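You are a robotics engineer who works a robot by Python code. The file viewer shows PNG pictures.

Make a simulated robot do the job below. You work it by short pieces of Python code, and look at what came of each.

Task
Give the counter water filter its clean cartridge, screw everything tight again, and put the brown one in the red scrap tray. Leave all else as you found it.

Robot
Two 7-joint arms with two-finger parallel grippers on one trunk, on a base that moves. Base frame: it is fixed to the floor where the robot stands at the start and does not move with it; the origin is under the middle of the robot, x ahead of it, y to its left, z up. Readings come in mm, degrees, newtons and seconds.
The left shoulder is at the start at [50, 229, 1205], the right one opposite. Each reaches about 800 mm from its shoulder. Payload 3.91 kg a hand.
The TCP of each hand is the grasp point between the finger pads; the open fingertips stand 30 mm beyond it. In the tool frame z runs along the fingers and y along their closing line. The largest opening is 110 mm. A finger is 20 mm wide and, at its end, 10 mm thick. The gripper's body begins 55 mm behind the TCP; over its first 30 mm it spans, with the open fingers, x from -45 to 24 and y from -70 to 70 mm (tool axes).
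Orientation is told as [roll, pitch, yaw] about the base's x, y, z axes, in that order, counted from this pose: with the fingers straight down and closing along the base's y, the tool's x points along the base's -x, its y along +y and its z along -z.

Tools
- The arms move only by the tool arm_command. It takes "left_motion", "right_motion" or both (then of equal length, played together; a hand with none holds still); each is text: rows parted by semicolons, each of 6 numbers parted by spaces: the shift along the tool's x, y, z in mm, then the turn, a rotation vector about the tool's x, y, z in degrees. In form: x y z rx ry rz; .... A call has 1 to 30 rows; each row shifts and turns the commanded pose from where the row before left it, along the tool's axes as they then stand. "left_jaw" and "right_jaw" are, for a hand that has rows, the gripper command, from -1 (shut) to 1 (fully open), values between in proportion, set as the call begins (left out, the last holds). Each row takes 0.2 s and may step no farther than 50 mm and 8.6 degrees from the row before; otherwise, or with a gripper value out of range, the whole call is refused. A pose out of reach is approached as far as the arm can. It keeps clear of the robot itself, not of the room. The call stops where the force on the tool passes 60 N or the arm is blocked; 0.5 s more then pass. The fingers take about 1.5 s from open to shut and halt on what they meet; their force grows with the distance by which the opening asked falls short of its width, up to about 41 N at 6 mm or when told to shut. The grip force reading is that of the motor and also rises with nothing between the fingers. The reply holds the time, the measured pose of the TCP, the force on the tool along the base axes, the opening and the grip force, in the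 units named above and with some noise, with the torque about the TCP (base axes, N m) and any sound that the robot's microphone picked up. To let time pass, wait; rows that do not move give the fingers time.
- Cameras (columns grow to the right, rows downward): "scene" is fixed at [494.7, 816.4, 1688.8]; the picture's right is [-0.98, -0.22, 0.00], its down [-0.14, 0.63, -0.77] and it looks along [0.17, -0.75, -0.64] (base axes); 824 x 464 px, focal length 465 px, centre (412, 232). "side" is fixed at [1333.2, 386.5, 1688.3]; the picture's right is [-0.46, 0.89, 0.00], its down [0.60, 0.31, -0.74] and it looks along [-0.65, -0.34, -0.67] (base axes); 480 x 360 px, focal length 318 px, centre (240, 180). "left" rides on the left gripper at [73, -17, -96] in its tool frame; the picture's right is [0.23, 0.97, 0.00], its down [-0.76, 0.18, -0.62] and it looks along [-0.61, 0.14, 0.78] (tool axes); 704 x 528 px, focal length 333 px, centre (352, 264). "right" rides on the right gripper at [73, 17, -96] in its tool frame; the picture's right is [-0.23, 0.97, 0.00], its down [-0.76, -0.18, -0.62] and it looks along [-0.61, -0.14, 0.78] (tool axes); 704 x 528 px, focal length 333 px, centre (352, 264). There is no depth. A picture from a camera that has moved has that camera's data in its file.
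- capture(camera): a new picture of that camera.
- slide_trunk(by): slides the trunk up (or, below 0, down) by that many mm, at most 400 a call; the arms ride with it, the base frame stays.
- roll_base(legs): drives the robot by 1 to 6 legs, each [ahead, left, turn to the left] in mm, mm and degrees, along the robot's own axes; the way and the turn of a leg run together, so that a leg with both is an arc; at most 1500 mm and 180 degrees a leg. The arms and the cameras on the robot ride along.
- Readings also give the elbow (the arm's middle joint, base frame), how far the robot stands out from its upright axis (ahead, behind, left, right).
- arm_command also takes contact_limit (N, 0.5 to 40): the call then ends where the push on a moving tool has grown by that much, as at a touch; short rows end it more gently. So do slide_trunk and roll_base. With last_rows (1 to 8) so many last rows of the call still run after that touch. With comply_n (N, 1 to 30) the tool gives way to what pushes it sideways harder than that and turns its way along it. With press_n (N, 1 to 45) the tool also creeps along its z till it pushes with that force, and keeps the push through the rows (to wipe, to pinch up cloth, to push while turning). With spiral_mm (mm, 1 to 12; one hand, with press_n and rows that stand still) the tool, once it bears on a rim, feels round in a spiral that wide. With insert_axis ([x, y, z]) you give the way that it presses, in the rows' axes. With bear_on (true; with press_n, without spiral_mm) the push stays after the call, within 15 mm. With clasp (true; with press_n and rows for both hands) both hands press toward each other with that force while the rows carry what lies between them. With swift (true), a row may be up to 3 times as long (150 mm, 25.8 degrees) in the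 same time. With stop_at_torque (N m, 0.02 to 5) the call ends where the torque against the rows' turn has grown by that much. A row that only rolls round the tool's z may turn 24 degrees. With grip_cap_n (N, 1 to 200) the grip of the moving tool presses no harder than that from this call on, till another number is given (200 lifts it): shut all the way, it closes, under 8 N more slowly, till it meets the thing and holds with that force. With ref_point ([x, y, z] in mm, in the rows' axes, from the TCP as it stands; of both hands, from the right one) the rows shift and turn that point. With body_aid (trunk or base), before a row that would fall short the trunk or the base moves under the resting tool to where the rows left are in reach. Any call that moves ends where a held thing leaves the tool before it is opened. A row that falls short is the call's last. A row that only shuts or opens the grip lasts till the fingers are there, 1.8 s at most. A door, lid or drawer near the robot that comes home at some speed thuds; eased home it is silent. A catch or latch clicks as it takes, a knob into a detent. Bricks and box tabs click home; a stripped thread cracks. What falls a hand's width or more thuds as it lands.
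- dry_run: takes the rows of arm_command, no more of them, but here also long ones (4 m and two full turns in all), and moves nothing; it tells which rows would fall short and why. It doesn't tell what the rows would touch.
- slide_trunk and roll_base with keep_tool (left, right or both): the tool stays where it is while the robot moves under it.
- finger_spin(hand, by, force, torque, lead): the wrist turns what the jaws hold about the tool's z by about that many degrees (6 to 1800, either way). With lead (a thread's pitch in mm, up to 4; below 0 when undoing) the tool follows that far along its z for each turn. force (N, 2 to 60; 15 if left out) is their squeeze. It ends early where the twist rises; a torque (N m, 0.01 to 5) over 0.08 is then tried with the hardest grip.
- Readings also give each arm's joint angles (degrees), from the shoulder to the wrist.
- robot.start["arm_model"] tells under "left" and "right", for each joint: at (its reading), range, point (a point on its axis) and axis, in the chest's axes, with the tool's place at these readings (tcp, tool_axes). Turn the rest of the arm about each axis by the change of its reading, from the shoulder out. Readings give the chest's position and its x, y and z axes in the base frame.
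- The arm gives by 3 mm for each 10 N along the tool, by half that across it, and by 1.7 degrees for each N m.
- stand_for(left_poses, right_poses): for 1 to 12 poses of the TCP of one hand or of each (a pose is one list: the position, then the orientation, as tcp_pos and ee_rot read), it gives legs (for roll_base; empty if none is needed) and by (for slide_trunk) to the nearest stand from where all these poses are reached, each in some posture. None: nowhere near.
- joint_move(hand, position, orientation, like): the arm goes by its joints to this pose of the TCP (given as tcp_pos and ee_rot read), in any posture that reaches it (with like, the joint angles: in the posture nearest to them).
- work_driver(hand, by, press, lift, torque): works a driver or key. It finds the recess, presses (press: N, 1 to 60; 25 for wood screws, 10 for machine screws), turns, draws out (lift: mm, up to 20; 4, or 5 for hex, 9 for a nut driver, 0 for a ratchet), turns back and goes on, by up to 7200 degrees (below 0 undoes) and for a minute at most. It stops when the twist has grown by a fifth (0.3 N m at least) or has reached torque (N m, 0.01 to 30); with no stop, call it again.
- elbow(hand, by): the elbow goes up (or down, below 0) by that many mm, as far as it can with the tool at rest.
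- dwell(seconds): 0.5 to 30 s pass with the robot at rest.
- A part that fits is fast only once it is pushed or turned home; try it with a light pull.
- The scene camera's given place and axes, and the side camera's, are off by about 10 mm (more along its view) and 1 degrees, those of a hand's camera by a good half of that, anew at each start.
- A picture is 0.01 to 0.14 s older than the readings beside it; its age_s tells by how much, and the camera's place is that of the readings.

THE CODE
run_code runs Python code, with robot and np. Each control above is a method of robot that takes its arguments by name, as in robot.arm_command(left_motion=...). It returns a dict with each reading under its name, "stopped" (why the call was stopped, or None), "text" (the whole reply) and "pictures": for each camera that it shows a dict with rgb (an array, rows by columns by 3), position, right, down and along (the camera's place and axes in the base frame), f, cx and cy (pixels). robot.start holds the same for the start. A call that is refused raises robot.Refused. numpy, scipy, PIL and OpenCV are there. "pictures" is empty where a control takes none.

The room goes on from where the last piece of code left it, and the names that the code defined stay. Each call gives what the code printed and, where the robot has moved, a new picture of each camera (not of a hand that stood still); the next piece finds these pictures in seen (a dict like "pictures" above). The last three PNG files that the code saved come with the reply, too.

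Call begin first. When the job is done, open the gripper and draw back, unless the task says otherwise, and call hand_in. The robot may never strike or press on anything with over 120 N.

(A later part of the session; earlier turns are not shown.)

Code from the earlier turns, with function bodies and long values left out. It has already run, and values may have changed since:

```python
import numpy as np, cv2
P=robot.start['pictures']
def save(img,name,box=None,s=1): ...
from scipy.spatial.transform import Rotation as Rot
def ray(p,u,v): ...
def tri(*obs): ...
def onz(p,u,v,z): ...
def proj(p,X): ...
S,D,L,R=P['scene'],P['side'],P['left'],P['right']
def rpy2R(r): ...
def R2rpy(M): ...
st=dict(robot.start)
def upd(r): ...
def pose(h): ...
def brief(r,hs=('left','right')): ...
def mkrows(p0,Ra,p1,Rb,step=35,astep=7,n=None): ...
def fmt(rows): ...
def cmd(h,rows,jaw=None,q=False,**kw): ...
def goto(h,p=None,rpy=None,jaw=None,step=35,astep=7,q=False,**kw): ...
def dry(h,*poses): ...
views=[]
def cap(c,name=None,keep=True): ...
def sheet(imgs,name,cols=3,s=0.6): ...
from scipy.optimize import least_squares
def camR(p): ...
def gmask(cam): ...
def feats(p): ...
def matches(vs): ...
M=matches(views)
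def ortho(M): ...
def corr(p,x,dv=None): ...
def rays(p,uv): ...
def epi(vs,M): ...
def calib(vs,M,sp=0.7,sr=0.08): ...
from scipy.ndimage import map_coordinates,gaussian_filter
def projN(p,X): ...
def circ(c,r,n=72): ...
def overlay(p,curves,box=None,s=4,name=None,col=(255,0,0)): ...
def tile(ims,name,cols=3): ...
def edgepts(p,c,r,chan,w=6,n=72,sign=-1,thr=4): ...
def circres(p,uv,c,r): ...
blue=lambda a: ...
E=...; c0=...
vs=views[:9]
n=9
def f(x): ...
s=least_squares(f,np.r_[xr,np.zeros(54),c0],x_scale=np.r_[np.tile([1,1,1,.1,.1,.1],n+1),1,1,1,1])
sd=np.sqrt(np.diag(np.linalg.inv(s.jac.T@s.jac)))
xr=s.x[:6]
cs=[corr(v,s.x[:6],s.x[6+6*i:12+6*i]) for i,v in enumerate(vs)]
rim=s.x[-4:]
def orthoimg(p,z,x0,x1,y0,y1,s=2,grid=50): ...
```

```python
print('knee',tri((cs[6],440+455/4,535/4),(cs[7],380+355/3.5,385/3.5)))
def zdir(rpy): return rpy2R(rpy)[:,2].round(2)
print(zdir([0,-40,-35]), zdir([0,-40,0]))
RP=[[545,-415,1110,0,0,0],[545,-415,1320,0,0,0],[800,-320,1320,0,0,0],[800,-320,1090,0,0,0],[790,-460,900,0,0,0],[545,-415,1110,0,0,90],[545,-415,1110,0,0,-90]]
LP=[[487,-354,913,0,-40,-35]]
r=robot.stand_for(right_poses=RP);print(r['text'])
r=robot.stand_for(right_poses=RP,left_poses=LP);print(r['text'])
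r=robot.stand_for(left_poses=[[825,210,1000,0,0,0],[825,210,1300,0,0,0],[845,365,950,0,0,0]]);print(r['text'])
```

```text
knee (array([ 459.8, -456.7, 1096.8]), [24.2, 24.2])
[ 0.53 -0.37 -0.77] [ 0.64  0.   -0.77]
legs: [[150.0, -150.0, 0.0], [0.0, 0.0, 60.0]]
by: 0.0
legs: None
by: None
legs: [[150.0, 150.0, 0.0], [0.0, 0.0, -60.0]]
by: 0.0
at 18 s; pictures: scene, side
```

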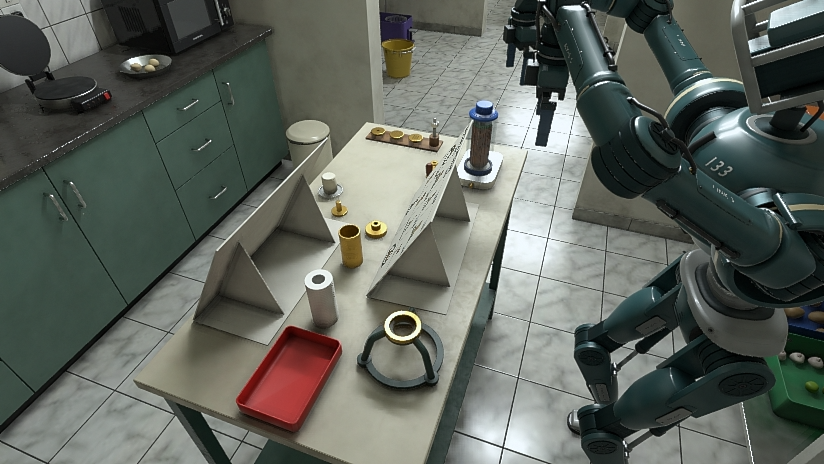

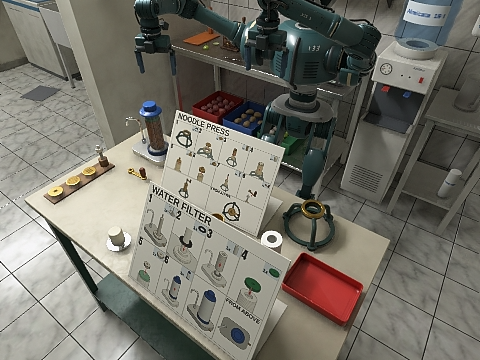

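```python
AM=robot.start['arm_model']
def fk(h,q,full=False):
    m=AM[h];Rm=np.eye(3);t=np.zeros(3);pts=[];axs=[]
    for i in range(7):
        a=np.array(m['axis'][i]);a/=np.linalg.norm(a);p=np.array(m['point'][i])
        pts.append(Rm@p+t);axs.append(Rm@a)
        Ri=Rot.from_rotvec(a*np.radians(q[i]-m['at'][i])).as_matrix()
        t=t+Rm@(p-Ri@p);Rm=Rm@Ri
    P_=Rm@np.array(m['tcp'])+t;Rt=Rm@np.array(m['tool_axes']).T
    return (P_,Rt,np.array(pts),np.array(axs)) if full else (P_,Rt)
def ik(h,p,rpy,stand,q0=None,it=80):
    x,y,hd,z=stand;Rz=Rot.from_euler('z',hd,degrees=True).as_matrix()
    pt=Rz.T@(np.array(p,float)-[x,y,z]);Rt=Rz.T@rpy2R(rpy)
    rg=np.array(AM[h]['range']);q=np.array(st[h+'_joint angles'] if q0 is None else q0,float)
    for k in range(it):
        P_,Rc,pts,axs=fk(h,q,True)
        e=np.r_[pt-P_,200*Rot.from_matrix(Rt@Rc.T).as_rotvec()]
        if np.linalg.norm(e)<.2: break
        J=np.vstack([np.cross(axs,P_-pts).T,200*axs.T])
        for _ in range(3):
            dq=np.degrees(J.T@np.linalg.solve(J@J.T+100*np.eye(6),e))
            bad=((q<=rg[:,0]+2)&(dq<0))|((q>=rg[:,1]-2)&(dq>0))
            if not bad.any(): break
            J[:,bad]=0
        dq*=min(1,12/abs(dq).max());q=np.clip(q+dq,rg[:,0]+2,rg[:,1]-2)
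    return round(float(np.linalg.norm(e)),1),q.round(0),(Rz@pts[3]+[x,y,z]).round(0)
print(fk('right',st['right_joint angles'])[0]+st['chest position'],st['right_tcp_pos'])
for stand in [(100,-330,0,1204),(100,-330,0,1150),(170,-330,10,1204),(200,-300,10,1204)]:
    print(stand)
    for q in RP: print('  R',q,*ik('right',q[:3],q[3:],stand))
    for q in LP+[[487,-354,913,0,-40,-60],[487,-354,913,0,-40,0],[487,-354,913,0,-55,-35]]: print('  L',q,*ik('left',q[:3],q[3:],stand))
```

```text
[ 468.81117136 -412.0894341  1219.87022748] [469.9, -412.1, 1219.8]
(100, -330, 0, 1204)
  R [545, -415, 1110, 0, 0, 0] 30.8 [-64. 145.  76. 105. 110. -80.  67.] [ 390. -721. 1316.]
  R [545, -415, 1320, 0, 0, 0] 79.3 [-47. 145.  83.  84. 126. -99.  62.] [ 366. -720. 1359.]
  R [800, -320, 1320, 0, 0, 0] 277.7 [-64. 145.  95.  65.  99. -79.  58.] [ 376. -721. 1343.]
  R [800, -320, 1090, 0, 0, 0] 208.6 [-64. 145.  65.  92. 103. -46.  55.] [ 391. -722. 1312.]
  R [790, -460, 900, 0, 0, 0] 183.5 [-64. 145.  41.  91. 106. -33.  47.] [ 392. -726. 1305.]
  R [545, -415, 1110, 0, 0, 90] 30.9 [-64. 145.  76. 105. 110. -80. -23.] [ 390. -721. 1316.]
  R [545, -415, 1110, 0, 0, -90] 30.8 [-64. 145.  76. 105. 110. -80. 157.] [ 390. -721. 1316.]
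  L [487, -354, 913, 0, -40, -35] 0.0 [  83.   21. -114.  122.   27.  -63.   87.] [ 443.   -7. 1161.]
  L [487, -354, 913, 0, -40, -60] 0.1 [  77.   31. -106.  119.   40.  -45.   47.] [ 417.   42. 1136.]
  L [487, -354, 913, 0, -40, 0] 0.0 [  93.    1. -121.  115.   43.  -82.  128.] [ 460. -113. 1210.]
  L [487, -354, 913, 0, -55, -35] 0.0 [  78.   23. -119.  124.    1.  -66.   99.] [ 434.    4. 1135.]
(100, -330, 0, 1150)
  R [545, -415, 1110, 0, 0, 0] 31.9 [-64. 145.  84. 102. 112. -88.  67.] [ 389. -721. 1264.]
  R [545, -415, 1320, 0, 0, 0] 89.7 [ -59.  145.  111.   87.  116. -113.   66.] [ 355. -721. 1318.]
  R [800, -320, 1320, 0, 0, 0] 274.7 [-58. 145.  87.  66. 106. -74.  56.] [ 387. -721. 1269.]
  R [800, -320, 1090, 0, 0, 0] 204.9 [-64. 145.  71.  90. 103. -51.  55.] [ 391. -722. 1260.]
  R [790, -460, 900, 0, 0, 0] 162.3 [-64. 145.  44.  85. 119. -39.  33.] [ 392. -725. 1252.]
  R [545, -415, 1110, 0, 0, 90] 32.0 [-64. 145.  84. 102. 112. -88. -23.] [ 389. -721. 1264.]
  R [545, -415, 1110, 0, 0, -90] 31.8 [-64. 145.  84. 102. 112. -88. 157.] [ 389. -721. 1264.]
  L [487, -354, 913, 0, -40, -35] 0.0 [  90.   22. -109.  126.   37.  -66.   85.] [ 4.440e+02 -1.000e+00  1.142e+03]
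  L [487, -354, 913, 0, -40, -60] 0.2 [  82.   32. -101.  123.   49.  -49.   44.] [ 419.   48. 1108.]
  L [487, -354, 913, 0, -40, 0] 0.1 [ 100.    3. -116.  119.   51.  -83.  126.] [ 457. -104. 1197.]
  L [487, -354, 913, 0, -55, -35] 0.2 [  85.   24. -115.  130.   10.  -68.   96.] [ 438.   10. 1117.]
(170, -330, 10, 1204)
  R [545, -415, 1110, 0, 0, 0] 0.0 [-38. 144.  51. 122. 124. -68.  75.] [ 457. -685. 1400.]
  R [545, -415, 1320, 0, 0, 0] 0.1 [ -33.  145.   74.   96.  137. -104.   70.] [ 434. -681. 1423.]
  R [800, -320, 1320, 0, 0, 0] 141.0 [-64. 145. 101.  73. 100. -92.  57.] [ 507. -667. 1348.]
  R [800, -320, 1090, 0, 0, 0] 105.0 [-64. 145.  64.  86. 111. -63.  55.] [ 525. -666. 1312.]
  R [790, -460, 900, 0, 0, 0] 80.4 [-64. 145.  32.  89. 117. -40.  44.] [ 526. -671. 1303.]
  R [545, -415, 1110, 0, 0, 90] 0.0 [-46. 140.  60. 122. 119. -75. -11.] [ 474. -699. 1369.]
  R [545, -415, 1110, 0, 0, -90] 0.0 [-37. 145.  49. 122. 125. -67. 164.] [ 453. -681. 1407.]
  L [487, -354, 913, 0, -40, -35] 0.0 [  84.    8. -118.  125.   25.  -67.   94.] [ 478.  -18. 1165.]
  L [487, -354, 913, 0, -40, -60] 0.0 [  77.   20. -109.  123.   35.  -49.   53.] [ 448.   43. 1131.]
  L [487, -354, 913, 0, -40, 0] 0.1 [  95.  -14. -122.  118.   45.  -84.  135.] [ 487. -132. 1221.]
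  L [487, -354, 913, 0, -55, -35] 0.0 [  80.    9. -124.  127.   -0.  -72.  103.] [ 471.  -11. 1138.]
(200, -300, 10, 1204)
  R [545, -415, 1110, 0, 0, 0] 0.0 [-34. 137.  50. 131. 122. -70.  77.] [ 465. -690. 1392.]
  R [545, -415, 1320, 0, 0, 0] 0.0 [-17. 143.  58. 103. 146. -99.  63.] [ 403. -672. 1448.]
  R [800, -320, 1320, 0, 0, 0] 110.8 [-64. 145. 101.  72. 102. -99.  58.] [ 537. -637. 1348.]
  R [800, -320, 1090, 0, 0, 0] 73.4 [-64. 145.  65.  87. 111. -68.  56.] [ 555. -635. 1312.]
  R [790, -460, 900, 0, 0, 0] 52.2 [-64. 145.  30.  89. 118. -41.  43.] [ 556. -642. 1302.]
  R [545, -415, 1110, 0, 0, 90] 0.2 [-42. 133.  58. 131. 118. -76.  -9.] [ 481. -702. 1364.]
  R [545, -415, 1110, 0, 0, -90] 0.0 [-25. 144.  38. 131. 130. -61. 160.] [ 440. -664. 1432.]
  L [487, -354, 913, 0, -40, -35] 0.0 [  87.   -2. -120.  125.   27.  -72.  103.] [ 518.  -41. 1178.]
  L [487, -354, 913, 0, -40, -60] 0.1 [  79.   12. -113.  125.   30.  -53.   64.] [ 496.   34. 1136.]
  L [487, -354, 913, 0, -40, 0] 0.0 [  94.  -21. -121.  116.   49.  -88.  138.] [ 511. -142. 1214.]
  L [487, -354, 913, 0, -55, -35] 0.0 [  83.   -3. -128.  127.    3.  -79.  112.] [ 515.  -44. 1155.]
at 18 s; pictures: none, as the robot has not moved
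```

```python
rng=np.random.default_rng(0)
def iks(h,p,rpy,stand,n=25):
    rg=np.array(AM[h]['range']);out=[]
    for k in range(n):
        e,q,el=ik(h,p,rpy,stand,rng.uniform(rg[:,0],rg[:,1]))
        out.append((e,-min((q-rg[:,0]).min(),(rg[:,1]-q).min()),tuple(q),tuple(el)))
    out.sort(key=lambda a:(a[0]>1 and a[0],a[1]));return out
for o in iks('right',[545,-415,1110],[0,0,0],(130,-330,5,1204))[:14]: print(o[0],o[1],np.array(o[2]),np.array(o[3]))
for stand in [(130,-330,5,1204),(200,-280,10,1204),(200,-230,10,1204),(200,-230,10,1140)]:
    print(stand)
    for q in RP: print('  R',q,*ik('right',q[:3],q[3:],stand,[100,30,70,100,-100,-80,-70]))
```

```text
code12:26: RuntimeWarning: divide by zero encountered in scalar divide
  dq*=min(1,12/abs(dq).max());q=np.clip(q+dq,rg[:,0]+2,rg[:,1]-2)
0.0 -24.0 [ 132.   30. -123.  110.  -58.   72. -112.] [ 423. -677. 1381.]
0.0 -9.0 [  91.   36.  -73.  110.  -83.  106. -100.] [ 476. -695. 1215.]
0.0 -5.0 [  87.   34.  -68.  110.   94. -110.   81.] [ 479. -689. 1196.]
0.0 -3.0 [ 148.   17. -144.  110.  143.  -57.   53.] [ 379. -616. 1450.]
0.1 -3.0 [  85.   34.  -66.  110.   93. -112.   81.] [ 480. -687. 1188.]
0.0 -2.0 [ 83.  33. -64. 110. -88. 113. -99.] [ 481. -684. 1182.]
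0.1 -2.0 [-59. 145.  70. 110. 114. -81.  73.] [ 442. -696. 1336.]
0.0 -2.0 [  84.   33.  -64.  110.   92. -113.   81.] [ 481. -684. 1182.]
0.0 -2.0 [-64. 144.  77. 110. 111. -86.  75.] [ 450. -700. 1315.]
136.9 -2.0 [137. -21. 145.  93.  53.  87. 144.] [ 401. -435. 1409.]
137.0 -2.0 [ 137.  -21.  145.   93. -127.  -87.  -36.] [ 401. -435. 1409.]
137.0 -2.0 [ 137.  -21.  145.   93. -127.  -87.  -36.] [ 401. -435. 1409.]
141.4 -2.0 [-24. 145.  12. 122.  -4.  31. 170.] [ 337. -717. 1430.]
141.4 -2.0 [-24. 145.  12. 122.  -4.  31. 170.] [ 337. -717. 1430.]
(130, -330, 5, 1204)
  R [545, -415, 1110, 0, 0, 0] 137.0 [ 137.  -21.  145.   93. -127.  -87.  -36.] [ 401. -435. 1409.]
  R [545, -415, 1320, 0, 0, 0] 244.6 [  55.  -21.   -9.  114.  -32. -113.   -3.] [ 437. -419. 1055.]
  R [800, -320, 1320, 0, 0, 0] 84.5 [ 123.  -20.  132.   16. -129. -102.   14.] [ 465. -462. 1338.]
  R [800, -320, 1090, 0, 0, 0] 32.3 [ 93. -21.  57.  16. -55. -98.  15.] [ 492. -457. 1248.]
  R [790, -460, 900, 0, 0, 0] 0.1 [ 72. -10.  40.  19. -41. -86.   3.] [ 492. -487. 1124.]
  R [545, -415, 1110, 0, 0, 90] 137.1 [ 137.  -21.  145.   93. -127.  -87. -126.] [ 401. -435. 1409.]
  R [545, -415, 1110, 0, 0, -90] 137.1 [ 137.  -21.  145.   93. -127.  -87.   54.] [ 401. -435. 1409.]
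(200, -280, 10, 1204)
  R [545, -415, 1110, 0, 0, 0] 94.5 [ 159.  -21.  145.  131. -130.  -65.  -53.] [ 391. -377. 1472.]
  R [545, -415, 1320, 0, 0, 0] 219.9 [  92.  -21.   25.  119. -138. -113. -113.] [ 558. -345. 1235.]
  R [800, -320, 1320, 0, 0, 0] 8.2 [ 125.  -12.  145.   13. -142. -113.   14.] [ 536. -402. 1367.]
  R [800, -320, 1090, 0, 0, 0] 37.9 [  86.  -21.   48.   35.  -53. -113.    4.] [ 563. -350. 1196.]
  R [790, -460, 900, 0, 0, 0] 0.0 [  51.  -19.   42.   73.  -44. -104.  -21.] [ 511. -367. 1030.]
  R [545, -415, 1110, 0, 0, 90] 94.6 [ 159.  -21.  145.  131. -130.  -65. -143.] [ 391. -377. 1472.]
  R [545, -415, 1110, 0, 0, -90] 94.5 [ 159.  -21.  145.  131. -130.  -65.   37.] [ 391. -377. 1472.]
(200, -230, 10, 1204)
  R [545, -415, 1110, 0, 0, 0] 144.1 [ 103.  -21.   82.  142. -105. -113. -111.] [ 557. -305. 1271.]
  R [545, -415, 1320, 0, 0, 0] 63.1 [ 168.  -21.  144.   92. -156. -103.  -24.] [ 347. -335. 1488.]
  R [800, -320, 1320, 0, 0, 0] 0.2 [ 127.   -9.  142.   18. -142. -113.    7.] [ 534. -367. 1378.]
  R [800, -320, 1090, 0, 0, 0] 38.8 [  85.  -21.   56.   45.  -64. -113.   -8.] [ 563. -301. 1191.]
  R [790, -460, 900, 0, 0, 0] 0.0 [  98.  -18.  127.   73. -109.  -60.  -37.] [ 569. -315. 1233.]
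  R [545, -415, 1110, 0, 0, 90] 178.2 [ 108.  -21.   89.  142. -102. -113. -170.] [ 551. -307. 1295.]
  R [545, -415, 1110, 0, 0, -90] 141.2 [ 105.  -21.   87.  130. -108. -113.   -9.] [ 555. -306. 1281.]
(200, -230, 10, 1140)
  R [545, -415, 1110, 0, 0, 0] 58.6 [ 168.  -21.  145.  124. -145.  -71.  -40.] [ 347. -335. 1424.]
  R [545, -415, 1320, 0, 0, 0] 54.2 [ 168.  -21.  139.   79. -156. -113.  -23.] [ 347. -336. 1425.]
  R [800, -320, 1320, 0, 0, 0] 27.3 [ 133.   -8.  145.   17. -145. -113.    8.] [ 517. -373. 1338.]
  R [800, -320, 1090, 0, 0, 0] 34.5 [ 101.  -21.   79.   38.  -85. -113.   -8.] [ 559. -305. 1198.]
  R [790, -460, 900, 0, 0, 0] 0.0 [  62.  -19.   53.   77.  -57. -107.  -34.] [ 539. -314. 1012.]
  R [545, -415, 1110, 0, 0, 90] 58.7 [ 168.  -21.  145.  124. -145.  -71. -130.] [ 347. -335. 1424.]
  R [545, -415, 1110, 0, 0, -90] 58.6 [ 168.  -21.  145.  124. -145.  -71.   50.] [ 347. -335. 1424.]
at 18 s; pictures: none, as the robot has not moved
```

```python
import warnings;warnings.filterwarnings('ignore')
seed=[120,20,-105,100,115,-85,75]
RP2=[[545,-415,1110,0,0,0],[545,-415,1310,0,0,0],[790,-330,1310,0,0,0],[790,-330,1090,0,0,0],[780,-460,895,0,0,0],[545,-415,1020,0,0,0]]
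for stand in [(130,-280,5,1204),(130,-280,5,1260),(200,-230,10,1260),(200,-230,10,1204),(170,-280,20,1230)]:
    print(stand)
    for q in RP2: print('  R',q,*ik('right',q[:3],q[3:],stand,seed))
    for q in LP+[[487,-354,913,0,-40,-60]]: print('  L',q,*ik('left',q[:3],q[3:],stand))
```

```text
(130, -280, 5, 1204)
  R [545, -415, 1110, 0, 0, 0] 0.2 [ 121.   44. -109.  113.  111.  -85.   69.] [ 421. -688. 1320.]
  R [545, -415, 1310, 0, 0, 0] 0.0 [ 136.   36.  -98.   89.  127. -109.   62.] [ 399. -654. 1390.]
  R [790, -330, 1310, 0, 0, 0] 59.4 [ 118.   -9. -105.    4.  113. -110.   19.] [ 466. -446. 1353.]
  R [790, -330, 1090, 0, 0, 0] 8.0 [  98.   -9. -110.    4.  112.  -96.   18.] [ 500. -437. 1250.]
  R [780, -460, 895, 0, 0, 0] 0.0 [  85.   17. -113.   35.  107.  -72.   22.] [ 505. -548. 1170.]
  R [545, -415, 1020, 0, 0, 0] 0.0 [ 113.   44. -116.  116.  101.  -74.   72.] [ 438. -685. 1289.]
  L [487, -354, 913, 0, -40, -35] 0.0 [  86.    4. -116.  116.   31.  -65.   94.] [ 468.  -18. 1174.]
  L [487, -354, 913, 0, -40, -60] 0.0 [  79.   15. -108.  115.   38.  -47.   55.] [ 451.   41. 1139.]
(130, -280, 5, 1260)
  R [545, -415, 1110, 0, 0, 0] 0.0 [ 116.   44. -114.  116.  105.  -78.   71.] [ 431. -687. 1357.]
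  R [545, -415, 1310, 0, 0, 0] 0.2 [ 132.   40. -100.   98.  124. -102.   64.] [ 404. -670. 1425.]
  R [790, -330, 1310, 0, 0, 0] 40.9 [ 113.   -9. -106.    4.  113. -107.   19.] [ 478. -443. 1385.]
  R [790, -330, 1090, 0, 0, 0] 3.3 [  93.   -9. -110.    5.  110.  -91.   19.] [ 499. -423. 1273.]
  R [780, -460, 895, 0, 0, 0] 0.1 [  77.   10. -112.   20.  108.  -70.   15.] [ 501. -513. 1183.]
  R [545, -415, 1020, 0, 0, 0] 0.0 [ 108.   42. -121.  115.   94.  -68.   74.] [ 450. -677. 1323.]
  L [487, -354, 913, 0, -40, -35] 0.1 [  79.    3. -121.  110.   23.  -62.   96.] [ 462.  -24. 1190.]
  L [487, -354, 913, 0, -40, -60] 0.0 [  73.   14. -113.  108.   30.  -43.   57.] [ 444.   33. 1163.]
(200, -230, 10, 1260)
  R [545, -415, 1110, 0, 0, 0] 0.0 [ 124.   67. -118.  137.  102.  -84.   76.] [ 455. -700. 1329.]
  R [545, -415, 1310, 0, 0, 0] 0.0 [ 141.   59.  -99.  117.  130. -108.   73.] [ 446. -679. 1394.]
  R [790, -330, 1310, 0, 0, 0] 0.0 [ 122.   21. -106.   51.  115. -106.   39.] [ 556. -497. 1411.]
  R [790, -330, 1090, 0, 0, 0] 0.0 [ 105.   30. -113.   73.  107.  -80.   48.] [ 578. -539. 1326.]
  R [780, -460, 895, 0, 0, 0] 0.1 [  88.   42. -121.   70.  100.  -58.   36.] [ 561. -596. 1239.]
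  R [545, -415, 1020, 0, 0, 0] 0.0 [ 114.   64. -128.  137.   85.  -71.   80.] [ 475. -691. 1308.]
  L [487, -354, 913, 0, -40, -35] 0.0 [  82.  -18. -126.  107.   27.  -67.  108.] [ 510.  -55. 1210.]
  L [487, -354, 913, 0, -40, -60] 0.0 [  75.   -4. -119.  109.   25.  -50.   72.] [ 507.   19. 1171.]
(200, -230, 10, 1204)
  R [545, -415, 1110, 0, 0, 0] 0.1 [ 129.   66. -111.  134.  112.  -91.   75.] [ 449. -700. 1288.]
  R [545, -415, 1310, 0, 0, 0] 0.0 [ 148.   54. -101.  108.  135. -113.   70.] [ 437. -664. 1370.]
  R [790, -330, 1310, 0, 0, 0] 0.0 [ 125.   14. -107.   35.  117. -113.   32.] [ 548. -458. 1374.]
  R [790, -330, 1090, 0, 0, 0] 0.0 [ 110.   30. -111.   71.  110.  -86.   47.] [ 572. -537. 1293.]
  R [780, -460, 895, 0, 0, 0] 0.0 [  94.   45. -121.   76.  101.  -64.   38.] [ 553. -611. 1212.]
  R [545, -415, 1020, 0, 0, 0] 0.0 [ 120.   67. -122.  138.   95.  -79.   77.] [ 461. -698. 1265.]
  L [487, -354, 913, 0, -40, -35] 0.0 [  91.  -17. -119.  113.   35.  -68.  107.] [ 515.  -51. 1198.]
  L [487, -354, 913, 0, -40, -60] 0.0 [  82.   -3. -114.  115.   33.  -53.   71.] [ 515.   23. 1153.]
(170, -280, 20, 1230)
  R [545, -415, 1110, 0, 0, 0] 0.0 [ 129.   70. -116.  136.  107.  -89.   83.] [ 489. -710. 1301.]
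  R [545, -415, 1310, 0, 0, 0] 0.0 [ 144.   59.  -99.  112.  132. -112.   80.] [ 483. -680. 1373.]
  R [790, -330, 1310, 0, 0, 0] 0.2 [ 124.   23. -108.   43.  114. -110.   39.] [ 562. -492. 1388.]
  R [790, -330, 1090, 0, 0, 0] 0.0 [ 109.   36. -114.   71.  109.  -83.   51.] [ 587. -550. 1308.]
  R [780, -460, 895, 0, 0, 0] 0.1 [  93.   50. -123.   76.  101.  -60.   42.] [ 571. -621. 1230.]
  R [545, -415, 1020, 0, 0, 0] 0.0 [ 119.   69. -127.  138.   90.  -76.   86.] [ 502. -704. 1281.]
  L [487, -354, 913, 0, -40, -35] 0.0 [  83.  -11. -120.  110.   28.  -60.   92.] [ 444.  -17. 1185.]
  L [487, -354, 913, 0, -40, -60] 0.0 [  77.    0. -113.  108.   38.  -43.   51.] [ 426.   38. 1150.]
at 18 s; pictures: none, as the robot has not moved
```

```python
def ony(p,u,v,y):
    o,d=ray(p,u,v);return (o+d*(y-o[1])/d[1]).round()
print('knees front',ony(S,575,335,-130),ony(S,578,418,130))
r=goto('right',[330,-450,1290],[0,0,0]);print(r['right_joint angles'])
e,q,el=ik('right',[330,-450,1290],[0,0,0],(0,0,0,1204),seed);print(e,q,el)
r=upd(robot.joint_move(hand='right',position=[330,-450,1290],orientation=[0,0,0],like=list(q)));print(r['text'])
```

```text
knees front [ 208. -130.  563.] [209. 130. 551.]
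t=19.9 stopped=None
  right: p=[327.9, -447.2, 1290.3] rot=[-0.1, 0.2, 0.3] F=[-0.6, 0.8, 0.0] M=[0.0, 0.0, 0.0] open=109.7 gf=0.0
[3.5, 117.7, 23.2, 93.1, 121.5, -112.4, 14.1]
34.1 [ 168.   66. -139.   90.  116. -113.   17.] [  94. -507. 1336.]
time_s: 21.1
left_tcp_pos: [415.7, -6.0, 1284.9]
left_ee_rot: [0.0, -0.1, 0.0]
left_wrist_force: [-0.6, 0.0, 1.0]
left_moment: [-0.02, 0.03, 0.02]
left_opening: 109.9
left_grip_force: 0.1
left_joint angles: [120.3, 8.2, -80.8, 73.5, 116.5, -110.0, 72.6]
left_elbow: [315.3, 253.6, 1363.7]
right_tcp_pos: [330.4, -450.6, 1289.7]
right_ee_rot: [-0.1, -0.1, 0.1]
right_wrist_force: [0.8, 0.4, -0.6]
right_moment: [0.04, -0.02, 0.0]
right_opening: 109.7
right_grip_force: 0.0
right_joint angles: [8.7, 129.4, 6.7, 92.6, 130.6, -102.1, 6.2]
right_elbow: [40.3, -467.0, 1403.9]
trunk travel left (down, up): [-425.0, 78.0]
robot x, y, heading: [1.3, -1.0, -0.0]
stands out: [462.0, 295.0, 318.0, 532.0]
chest position: [-1.0, -0.7, 1204.1]
chest axes: [[1.0, 0.0, 0.0], [0.0, 1.0, 0.0001], [0.0, -0.0001, 1.0]]
at 21 s; pictures: scene, right, side
```

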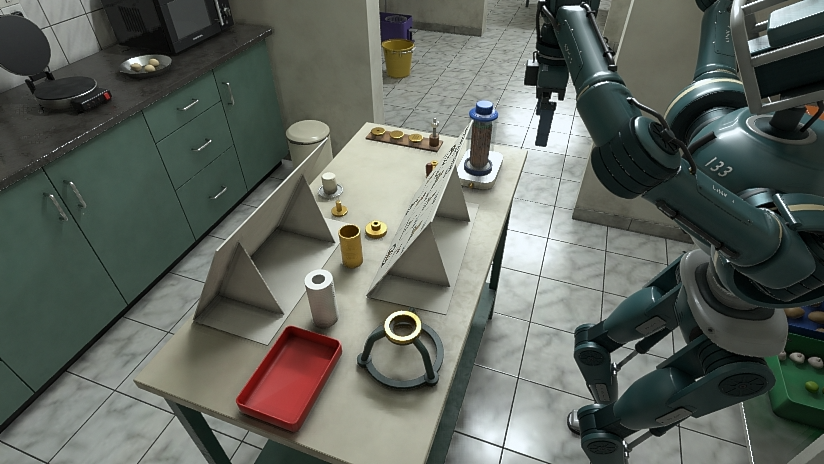

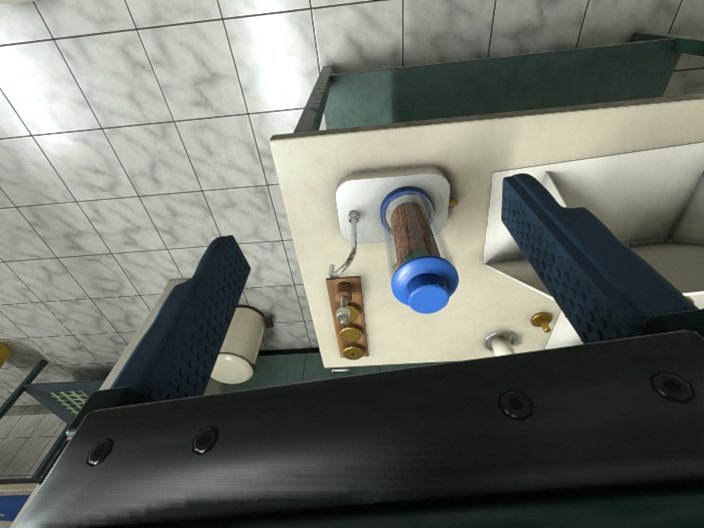

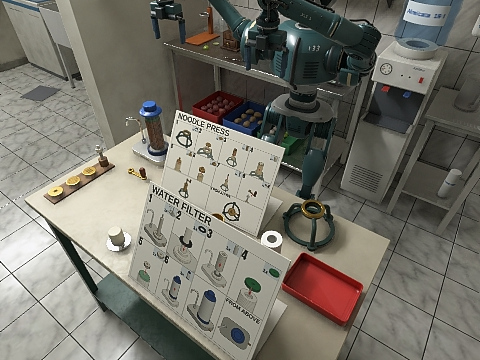

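```python
for p in ([380,-280,1270],[400,-330,1270],[350,-260,1270]): print(p,ik('right',p,[0,0,0],(0,0,0,1204),seed))
print(ik('left',[360,150,1260],[0,0,-20],(0,0,0,1204)))
dry('left',([360,150,1260],[0,0,-20]))
r=goto('left',[360,150,1260],[0,0,-20]);print(r['left_joint angles'])
e,q,el=ik('right',[380,-290,1270],[0,0,0],(0,0,0,1204),seed);print(e,q,el)
if e<1:
    try:
        r=upd(robot.joint_move(hand='right',position=[380,-290,1270],orientation=[0,0,0],like=list(q)));print(r['text'])
    except robot.Refused as ex: print('refused',ex)
```

```text
[380, -280, 1270] (0.0, array([ 136.,   56., -101.,  101.,  121., -112.,   48.]), array([ 185., -474., 1339.]))
[400, -330, 1270] (0.0, array([ 138.,   58., -107.,   94.,  117., -113.,   38.]), array([ 173., -483., 1334.]))
[350, -260, 1270] (0.0, array([ 138.,   56.,  -99.,  107.,  125., -111.,   55.]), array([ 179., -476., 1341.]))
(0.1, array([ 117.,   39.,  -75.,  105.,  121., -113.,   55.]), array([ 274.,  409., 1323.]))
every row is in reach
t=22.5 stopped=None
  left: p=[362.4, 149.4, 1261.1] rot=[0.0, 0.1, -20.2] F=[-0.1, -1.3, -0.6] M=[-0.01, -0.03, -0.03] open=109.9 gf=0.1
[127.3, 39.6, -88.7, 104.3, 125.1, -106.1, 49.9]
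0.0 [ 136.   57. -101.  100.  121. -113.   47.] [ 181. -478. 1335.]
time_s: 27.5
left_tcp_pos: [362.6, 148.9, 1260.8]
left_ee_rot: [0.1, 0.1, -20.0]
left_wrist_force: [0.2, 0.7, -0.1]
left_moment: [0.02, 0.0, -0.01]
left_opening: 109.9
left_grip_force: 0.1
left_joint angles: [127.3, 39.6, -89.1, 104.5, 125.0, -105.8, 50.1]
left_elbow: [248.2, 413.4, 1357.5]
right_tcp_pos: [380.0, -289.6, 1269.3]
right_ee_rot: [0.2, 0.1, 0.0]
right_wrist_force: [-0.3, 0.6, 1.4]
right_moment: [0.0, -0.01, -0.02]
right_opening: 109.7
right_grip_force: 0.1
right_joint angles: [137.1, 56.9, -102.5, 100.4, 120.9, -111.8, 46.7]
right_elbow: [180.0, -477.8, 1338.6]
trunk travel left (down, up): [-425.0, 78.0]
robot x, y, heading: [1.3, -1.0, -0.0]
stands out: [429.0, 295.0, 470.0, 545.0]
chest position: [0.8, -0.3, 1204.8]
chest axes: [[1.0, 0.0, -0.0001], [0.0, 1.0, 0.0], [0.0001, 0.0, 1.0]]
at 27 s; pictures: scene, right, left, side
```

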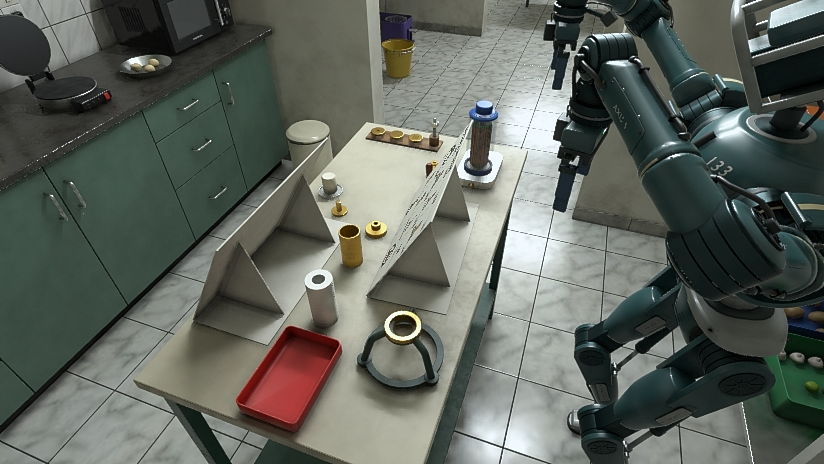

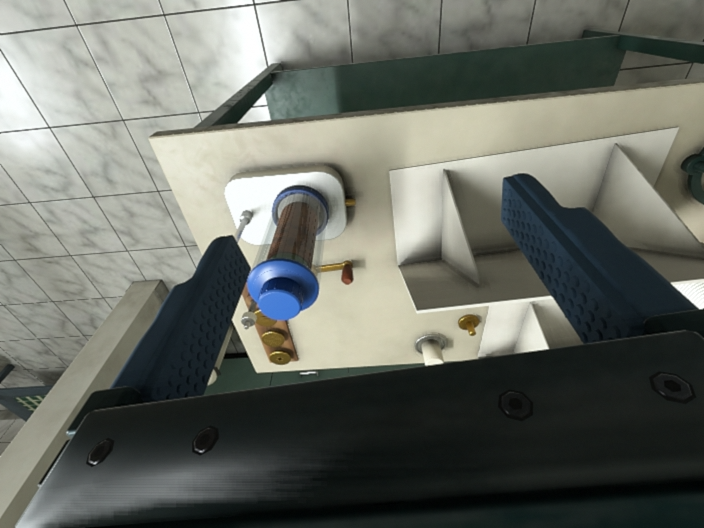

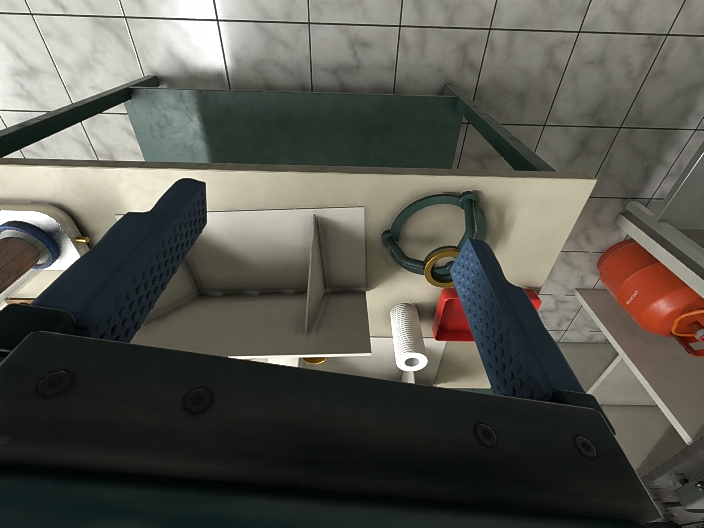

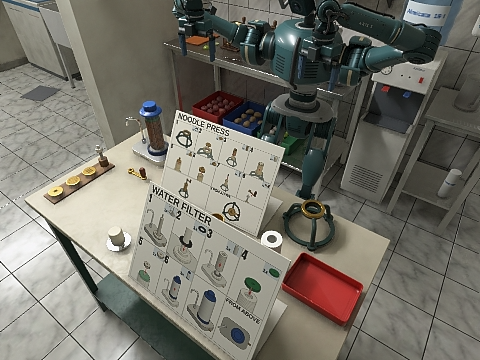

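```python
vL0=cap('left')
r=upd(robot.slide_trunk(by=30));print(r['stopped'])
r=upd(robot.roll_base(legs=[[60,-280,0],[0,0,20]],));print(r['stopped'],r['robot x, y, heading'])
def base_to(x,y,hd,**kw):
    x0,y0,h0=st['robot x, y, heading'];a=np.radians(h0);d=np.array([x-x0,y-y0])
    legs=[]
    if np.linalg.norm(d)>4: legs.append([float(d@[np.cos(a),np.sin(a)]),float(d@[-np.sin(a),np.cos(a)]),0])
    if abs(hd-h0)>1: legs.append([0,0,float(hd-h0)])
    r=upd(robot.roll_base(legs=legs,**kw));print('base',r['stopped'],r['robot x, y, heading']);return r
r=base_to(165,-280,20);print(r['text'])
```

```text
None
None [58.1, -281.2, 20.1]
base stopped in leg 1: the robot was blocked (the scanner: something stands in the base's way); the commanded pose is now the measured one [152.4, -277.2, 19.8]
time_s: 37.8
left_tcp_pos: [443.8, -15.3, 1290.6]
left_ee_rot: [0.1, 0.1, -0.2]
left_wrist_force: [-0.3, -0.3, -0.2]
left_moment: [-0.02, 0.0, 0.0]
left_opening: 109.9
left_grip_force: 0.1
left_joint angles: [127.4, 39.5, -89.0, 104.4, 125.1, -105.9, 50.1]
left_elbow: [248.5, 192.3, 1387.9]
right_tcp_pos: [609.1, -421.5, 1300.7]
right_ee_rot: [0.2, 0.0, 19.8]
right_wrist_force: [0.4, -0.3, 0.2]
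right_moment: [0.0, 0.05, 0.02]
right_opening: 109.7
right_grip_force: 0.0
right_joint angles: [138.6, 56.9, -104.3, 100.4, 121.4, -111.2, 46.2]
right_elbow: [482.3, -670.3, 1374.6]
trunk travel left (down, up): [-455.0, 48.0]
robot x, y, heading: [152.4, -277.2, 19.8]
stands out: [428.0, 295.0, 470.0, 545.0]
chest position: [153.0, -278.6, 1233.7]
chest axes: [[0.9406, 0.3394, 0.0], [-0.3394, 0.9406, 0.0], [0.0, 0.0, 1.0]]
stops so far: 1
stopped in leg 1: the robot was blocked (the scanner: something stands in the base's way); the commanded pose is now the measured one
at 38 s; pictures: scene, right, left, side
```

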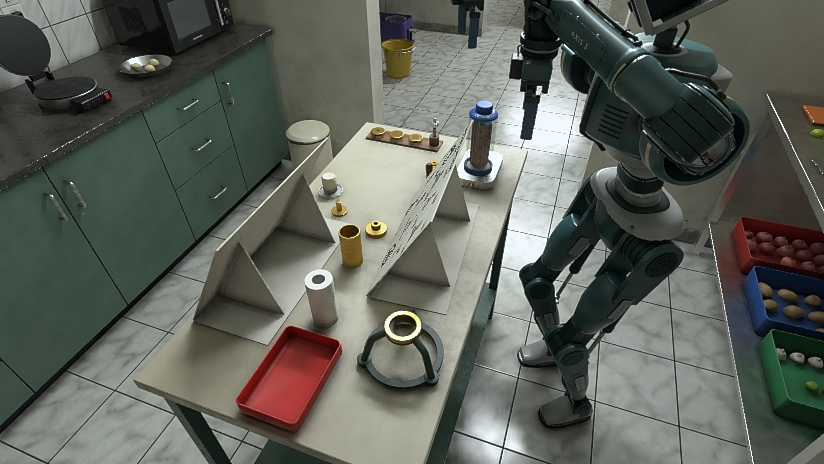

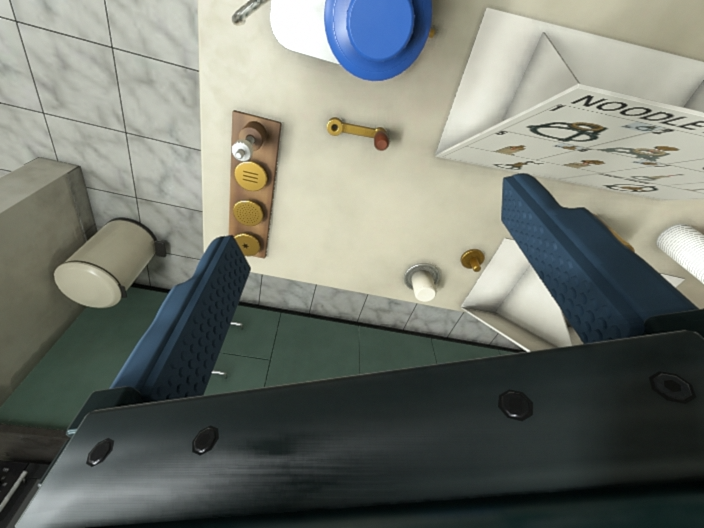

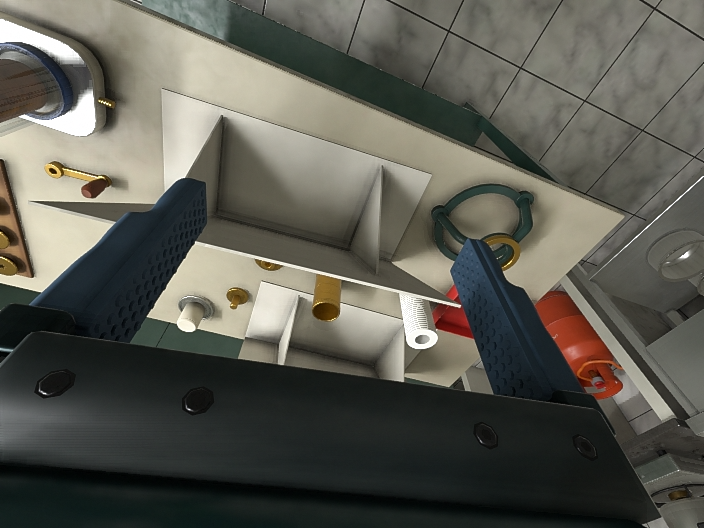

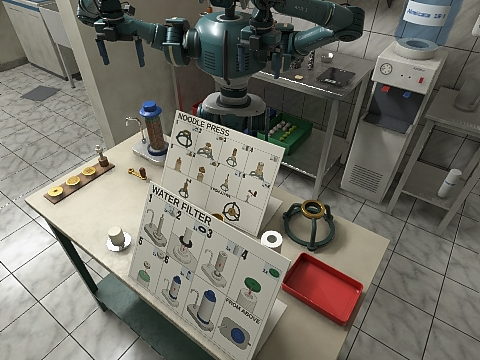

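```python
Z=np.zeros(6)
def go(h,p=None,rpy=None,jaw=None,step=35,astep=7,tol=0.8,q=False,**kw):
    p0,Ra=pose(h)
    p1=p0 if p is None else np.array(p,float);Rb=Ra if rpy is None else rpy2R(rpy)
    rows=mkrows(p0,Ra,p1,Rb,step,astep)+[Z,Z]
    while rows:
        r=cmd(h,rows[:30],jaw,q=True,**kw);rows=rows[30:]
        if r['stopped']: brief(r,(h,));return r
    for k in range(2):
        p0,Ra=pose(h);e=np.linalg.norm(p1-p0);ea=np.degrees(Rot.from_matrix(Ra.T@Rb).magnitude())
        if (e<tol and ea<0.35) or e>8: break
        r=cmd(h,mkrows(p0,Ra,p1,Rb)+[Z,Z],q=True,**kw)
        if r['stopped']: break
    if not q: brief(r,(h,))
    return r
def capR(name=None): 
    p=cap('right',name);return corr(p,xr)
def stand(): 
    x,y,h=st['robot x, y, heading'];return (x,y,h,st['chest position'][2])
for q in RP2: print('  R',q,*ik('right',q[:3],q[3:],stand()))
V=[]
for p,rp in [([470,-400,1220],[0,0,20]),([545,-415,1200],[0,0,90]),([545,-415,1200],[0,0,-30]),([545,-415,1180],[0,0,20])]:
    r=go('right',p,rp);V.append(capR())
def fitc(V,c0,chan,sign=-1,ws=(6,3,2),thr=6,fix=None,n=72):
    c0=np.array(c0,float);free=[i for i in range(4) if not(fix and i in fix)]
    for w in ws:
        E=[edgepts(c,c0[:3],c0[3],chan,w=w,thr=thr,sign=sign,n=n) for c in V]
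        def f(y):
            x=c0.copy();x[free]=y
            return np.concatenate([circres(c,e,x[:3],x[3]) for c,e in zip(V,E)])
        s=least_squares(f,c0[free],loss='cauchy',f_scale=0.3);c0[free]=s.x
    print('fit',c0.round(2),'med',np.median(abs(s.fun)).round(2),[len(e) for e in E]);return c0
c=fitc(V,rim,blue)
for v in V: fitc([v],c,blue,fix=[2,3])
tile([overlay(v,[circ(c[:3],c[3]),circ([c[0],c[1],1105],23)],s=3) for v in V],'a.png',2)
```

```text
R [545, -415, 1110, 0, 0, 0] 0.0 [ 128.   69. -116.  132.  105.  -88.   80.] [ 472. -707. 1304.]
  R [545, -415, 1310, 0, 0, 0] 0.0 [ 146.   58. -104.  110.  130. -111.   76.] [ 462. -678. 1380.]
  R [790, -330, 1310, 0, 0, 0] 0.1 [ 122.   19. -110.   33.  114. -111.   33.] [ 547. -467. 1387.]
  R [790, -330, 1090, 0, 0, 0] 0.0 [ 107.   34. -114.   65.  109.  -84.   47.] [ 573. -536. 1306.]
  R [780, -460, 895, 0, 0, 0] 0.0 [  90.   48. -121.   69.  102.  -61.   38.] [ 558. -608. 1224.]
  R [545, -415, 1020, 0, 0, 0] 0.1 [ 116.   69. -124.  134.   90.  -77.   82.] [ 485. -702. 1279.]
t=40.6 stopped=None
  right: p=[468.9, -398.7, 1222.4] rot=[0.3, -0.2, 19.8] F=[0.6, -0.6, 0.0] M=[0.0, 0.01, -0.02] open=109.7 gf=0.0
t=44.8 stopped=None
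  right: p=[546.1, -415.6, 1199.8] rot=[0.2, 0.0, 90.0] F=[0.6, 0.2, 0.0] M=[0.01, 0.01, -0.05] open=109.7 gf=0.1
t=50.3 stopped=None
  right: p=[544.2, -415.2, 1199.3] rot=[0.2, -0.4, -29.5] F=[0.3, -0.3, 0.9] M=[0.04, -0.03, 0.02] open=109.7 gf=0.0
t=53.8 stopped=None
  right: p=[546.5, -413.2, 1179.6] rot=[0.1, -0.5, 19.9] F=[-0.1, 0.0, 0.6] M=[-0.02, -0.03, 0.01] open=109.7 gf=0.1
fit [ 545.37 -414.18 1078.77   41.08] med 0.35 [62, 72, 72, 63]
fit [ 545.73 -414.59 1078.77   41.08] med 0.17 [63]
fit [ 545.94 -413.84 1078.77   41.08] med 0.08 [72]
fit [ 545.29 -414.12 1078.77   41.08] med 0.08 [72]
fit [ 544.32 -414.33 1078.77   41.08] med 0.14 [72]
at 54 s; pictures: scene, right, side, a.png
```

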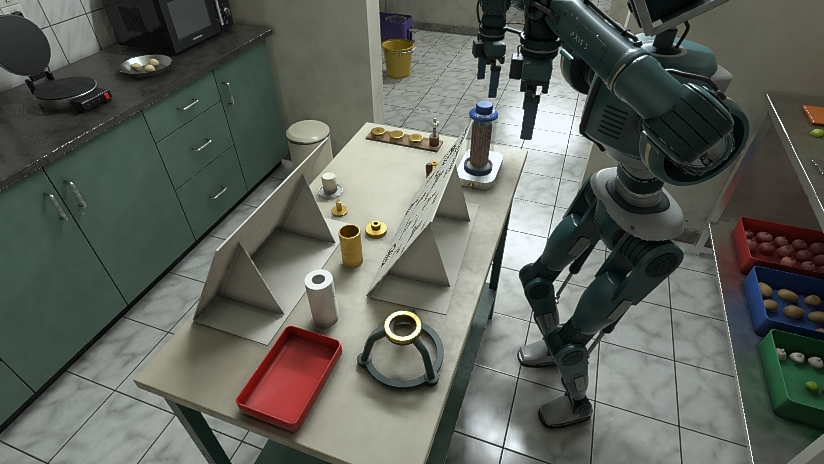

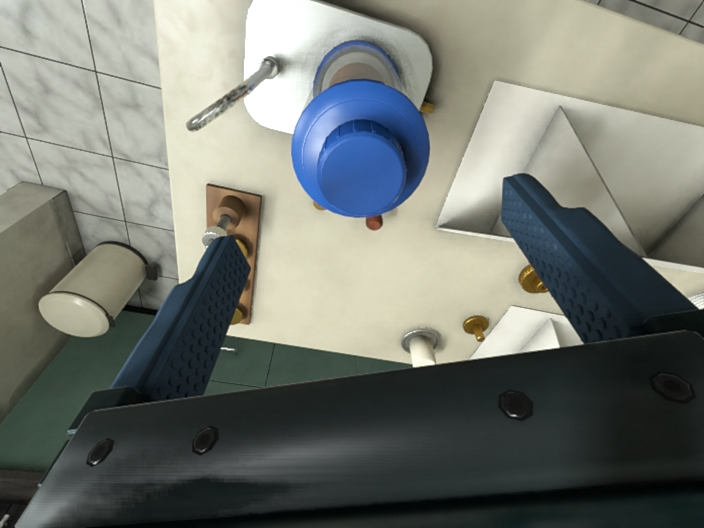

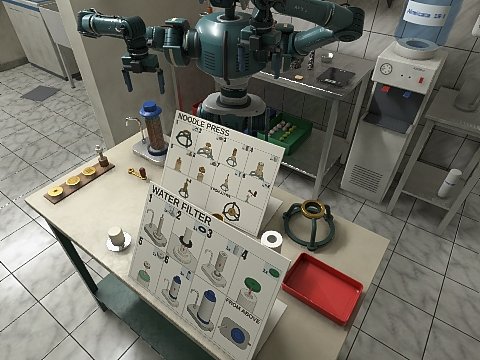

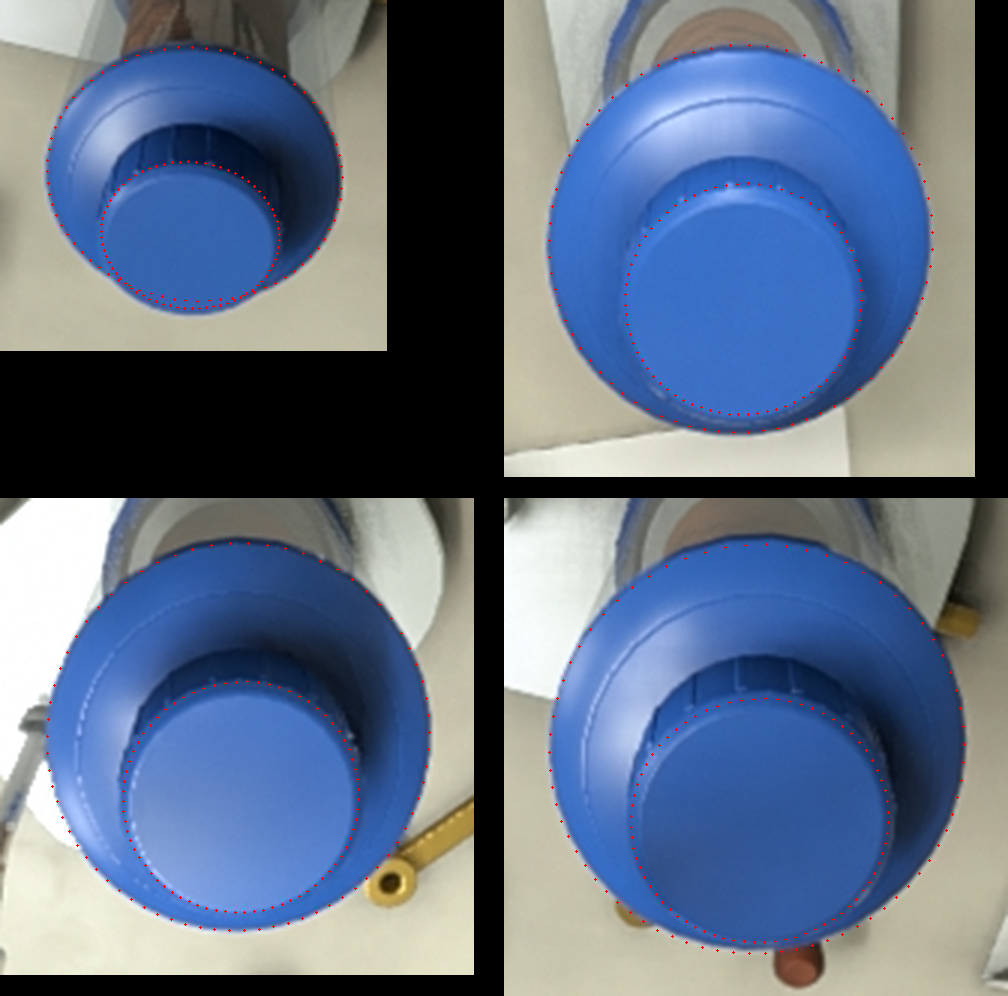

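```python
AX=np.array([545.3,-414.3])
Lr=[0,-40,-40];RL=rpy2R(Lr)
edge=np.array([503,-359,890.]);Ltcp=edge-RL@np.array([10,0,30]);print(Ltcp)
wp=[([420,-120,1150],[0,-20,-25]),([440,-270,1010],Lr),(Ltcp+[0,0,30],Lr)]
for p,rp in wp: print(ik('left',p,rp,stand()))
r=dry('left',*wp)
```

```text
[ 494.09612459 -351.52876143  919.40920939]
(0.0, array([116.,  38., -91., 137.,  98., -73.,  56.]), array([ 281.,  197., 1346.]))
(0.0, array([  94.,    9., -111.,  133.,   37.,  -61.,   83.]), array([ 402.,   89., 1250.]))
(0.0, array([  89.,   -8., -116.,  109.,   36.,  -53.,   83.]), array([ 429.,   -0., 1218.]))
every row is in reach
at 54 s; pictures: scene, side
```

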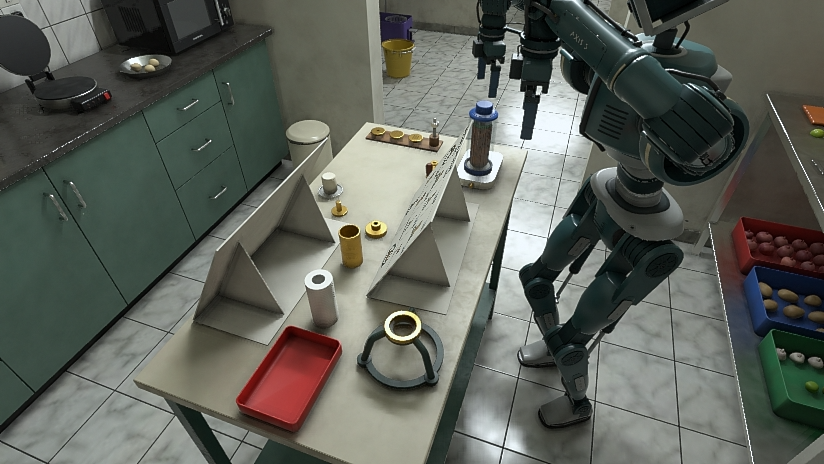

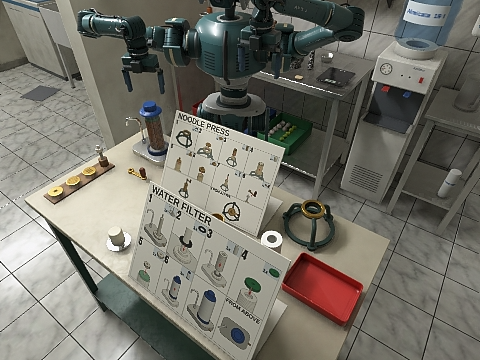

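```python
r=go('left',*wp[0],jaw=-1,step=25);print(r['left_elbow'],r['left_joint angles']);vl1=cap('left')
if not r['stopped']:
    r=go('left',*wp[1],step=20);print(r['left_elbow'],r['left_joint angles']);vl2=cap('left')
v=capR('a.png')
```

```text
t=56.7 stopped=None
  left: p=[420.0, -119.7, 1150.0] rot=[-0.2, -19.8, -24.9] F=[0.5, -0.3, -0.1] M=[0.01, -0.01, -0.01] open=0.2 gf=31.2
[285.2, 197.6, 1343.9] [114.6, 37.7, -90.4, 137.0, 97.6, -74.4, 56.4]
t=60.9 stopped=None
  left: p=[440.7, -269.0, 1011.3] rot=[-0.4, -40.0, -40.3] F=[0.2, -0.3, -0.1] M=[0.02, -0.03, -0.04] open=0.2 gf=32.2
[400.8, 96.7, 1234.8] [91.5, 11.0, -108.5, 133.4, 37.8, -61.9, 78.7]
at 61 s; pictures: scene, left, side, a.png
```

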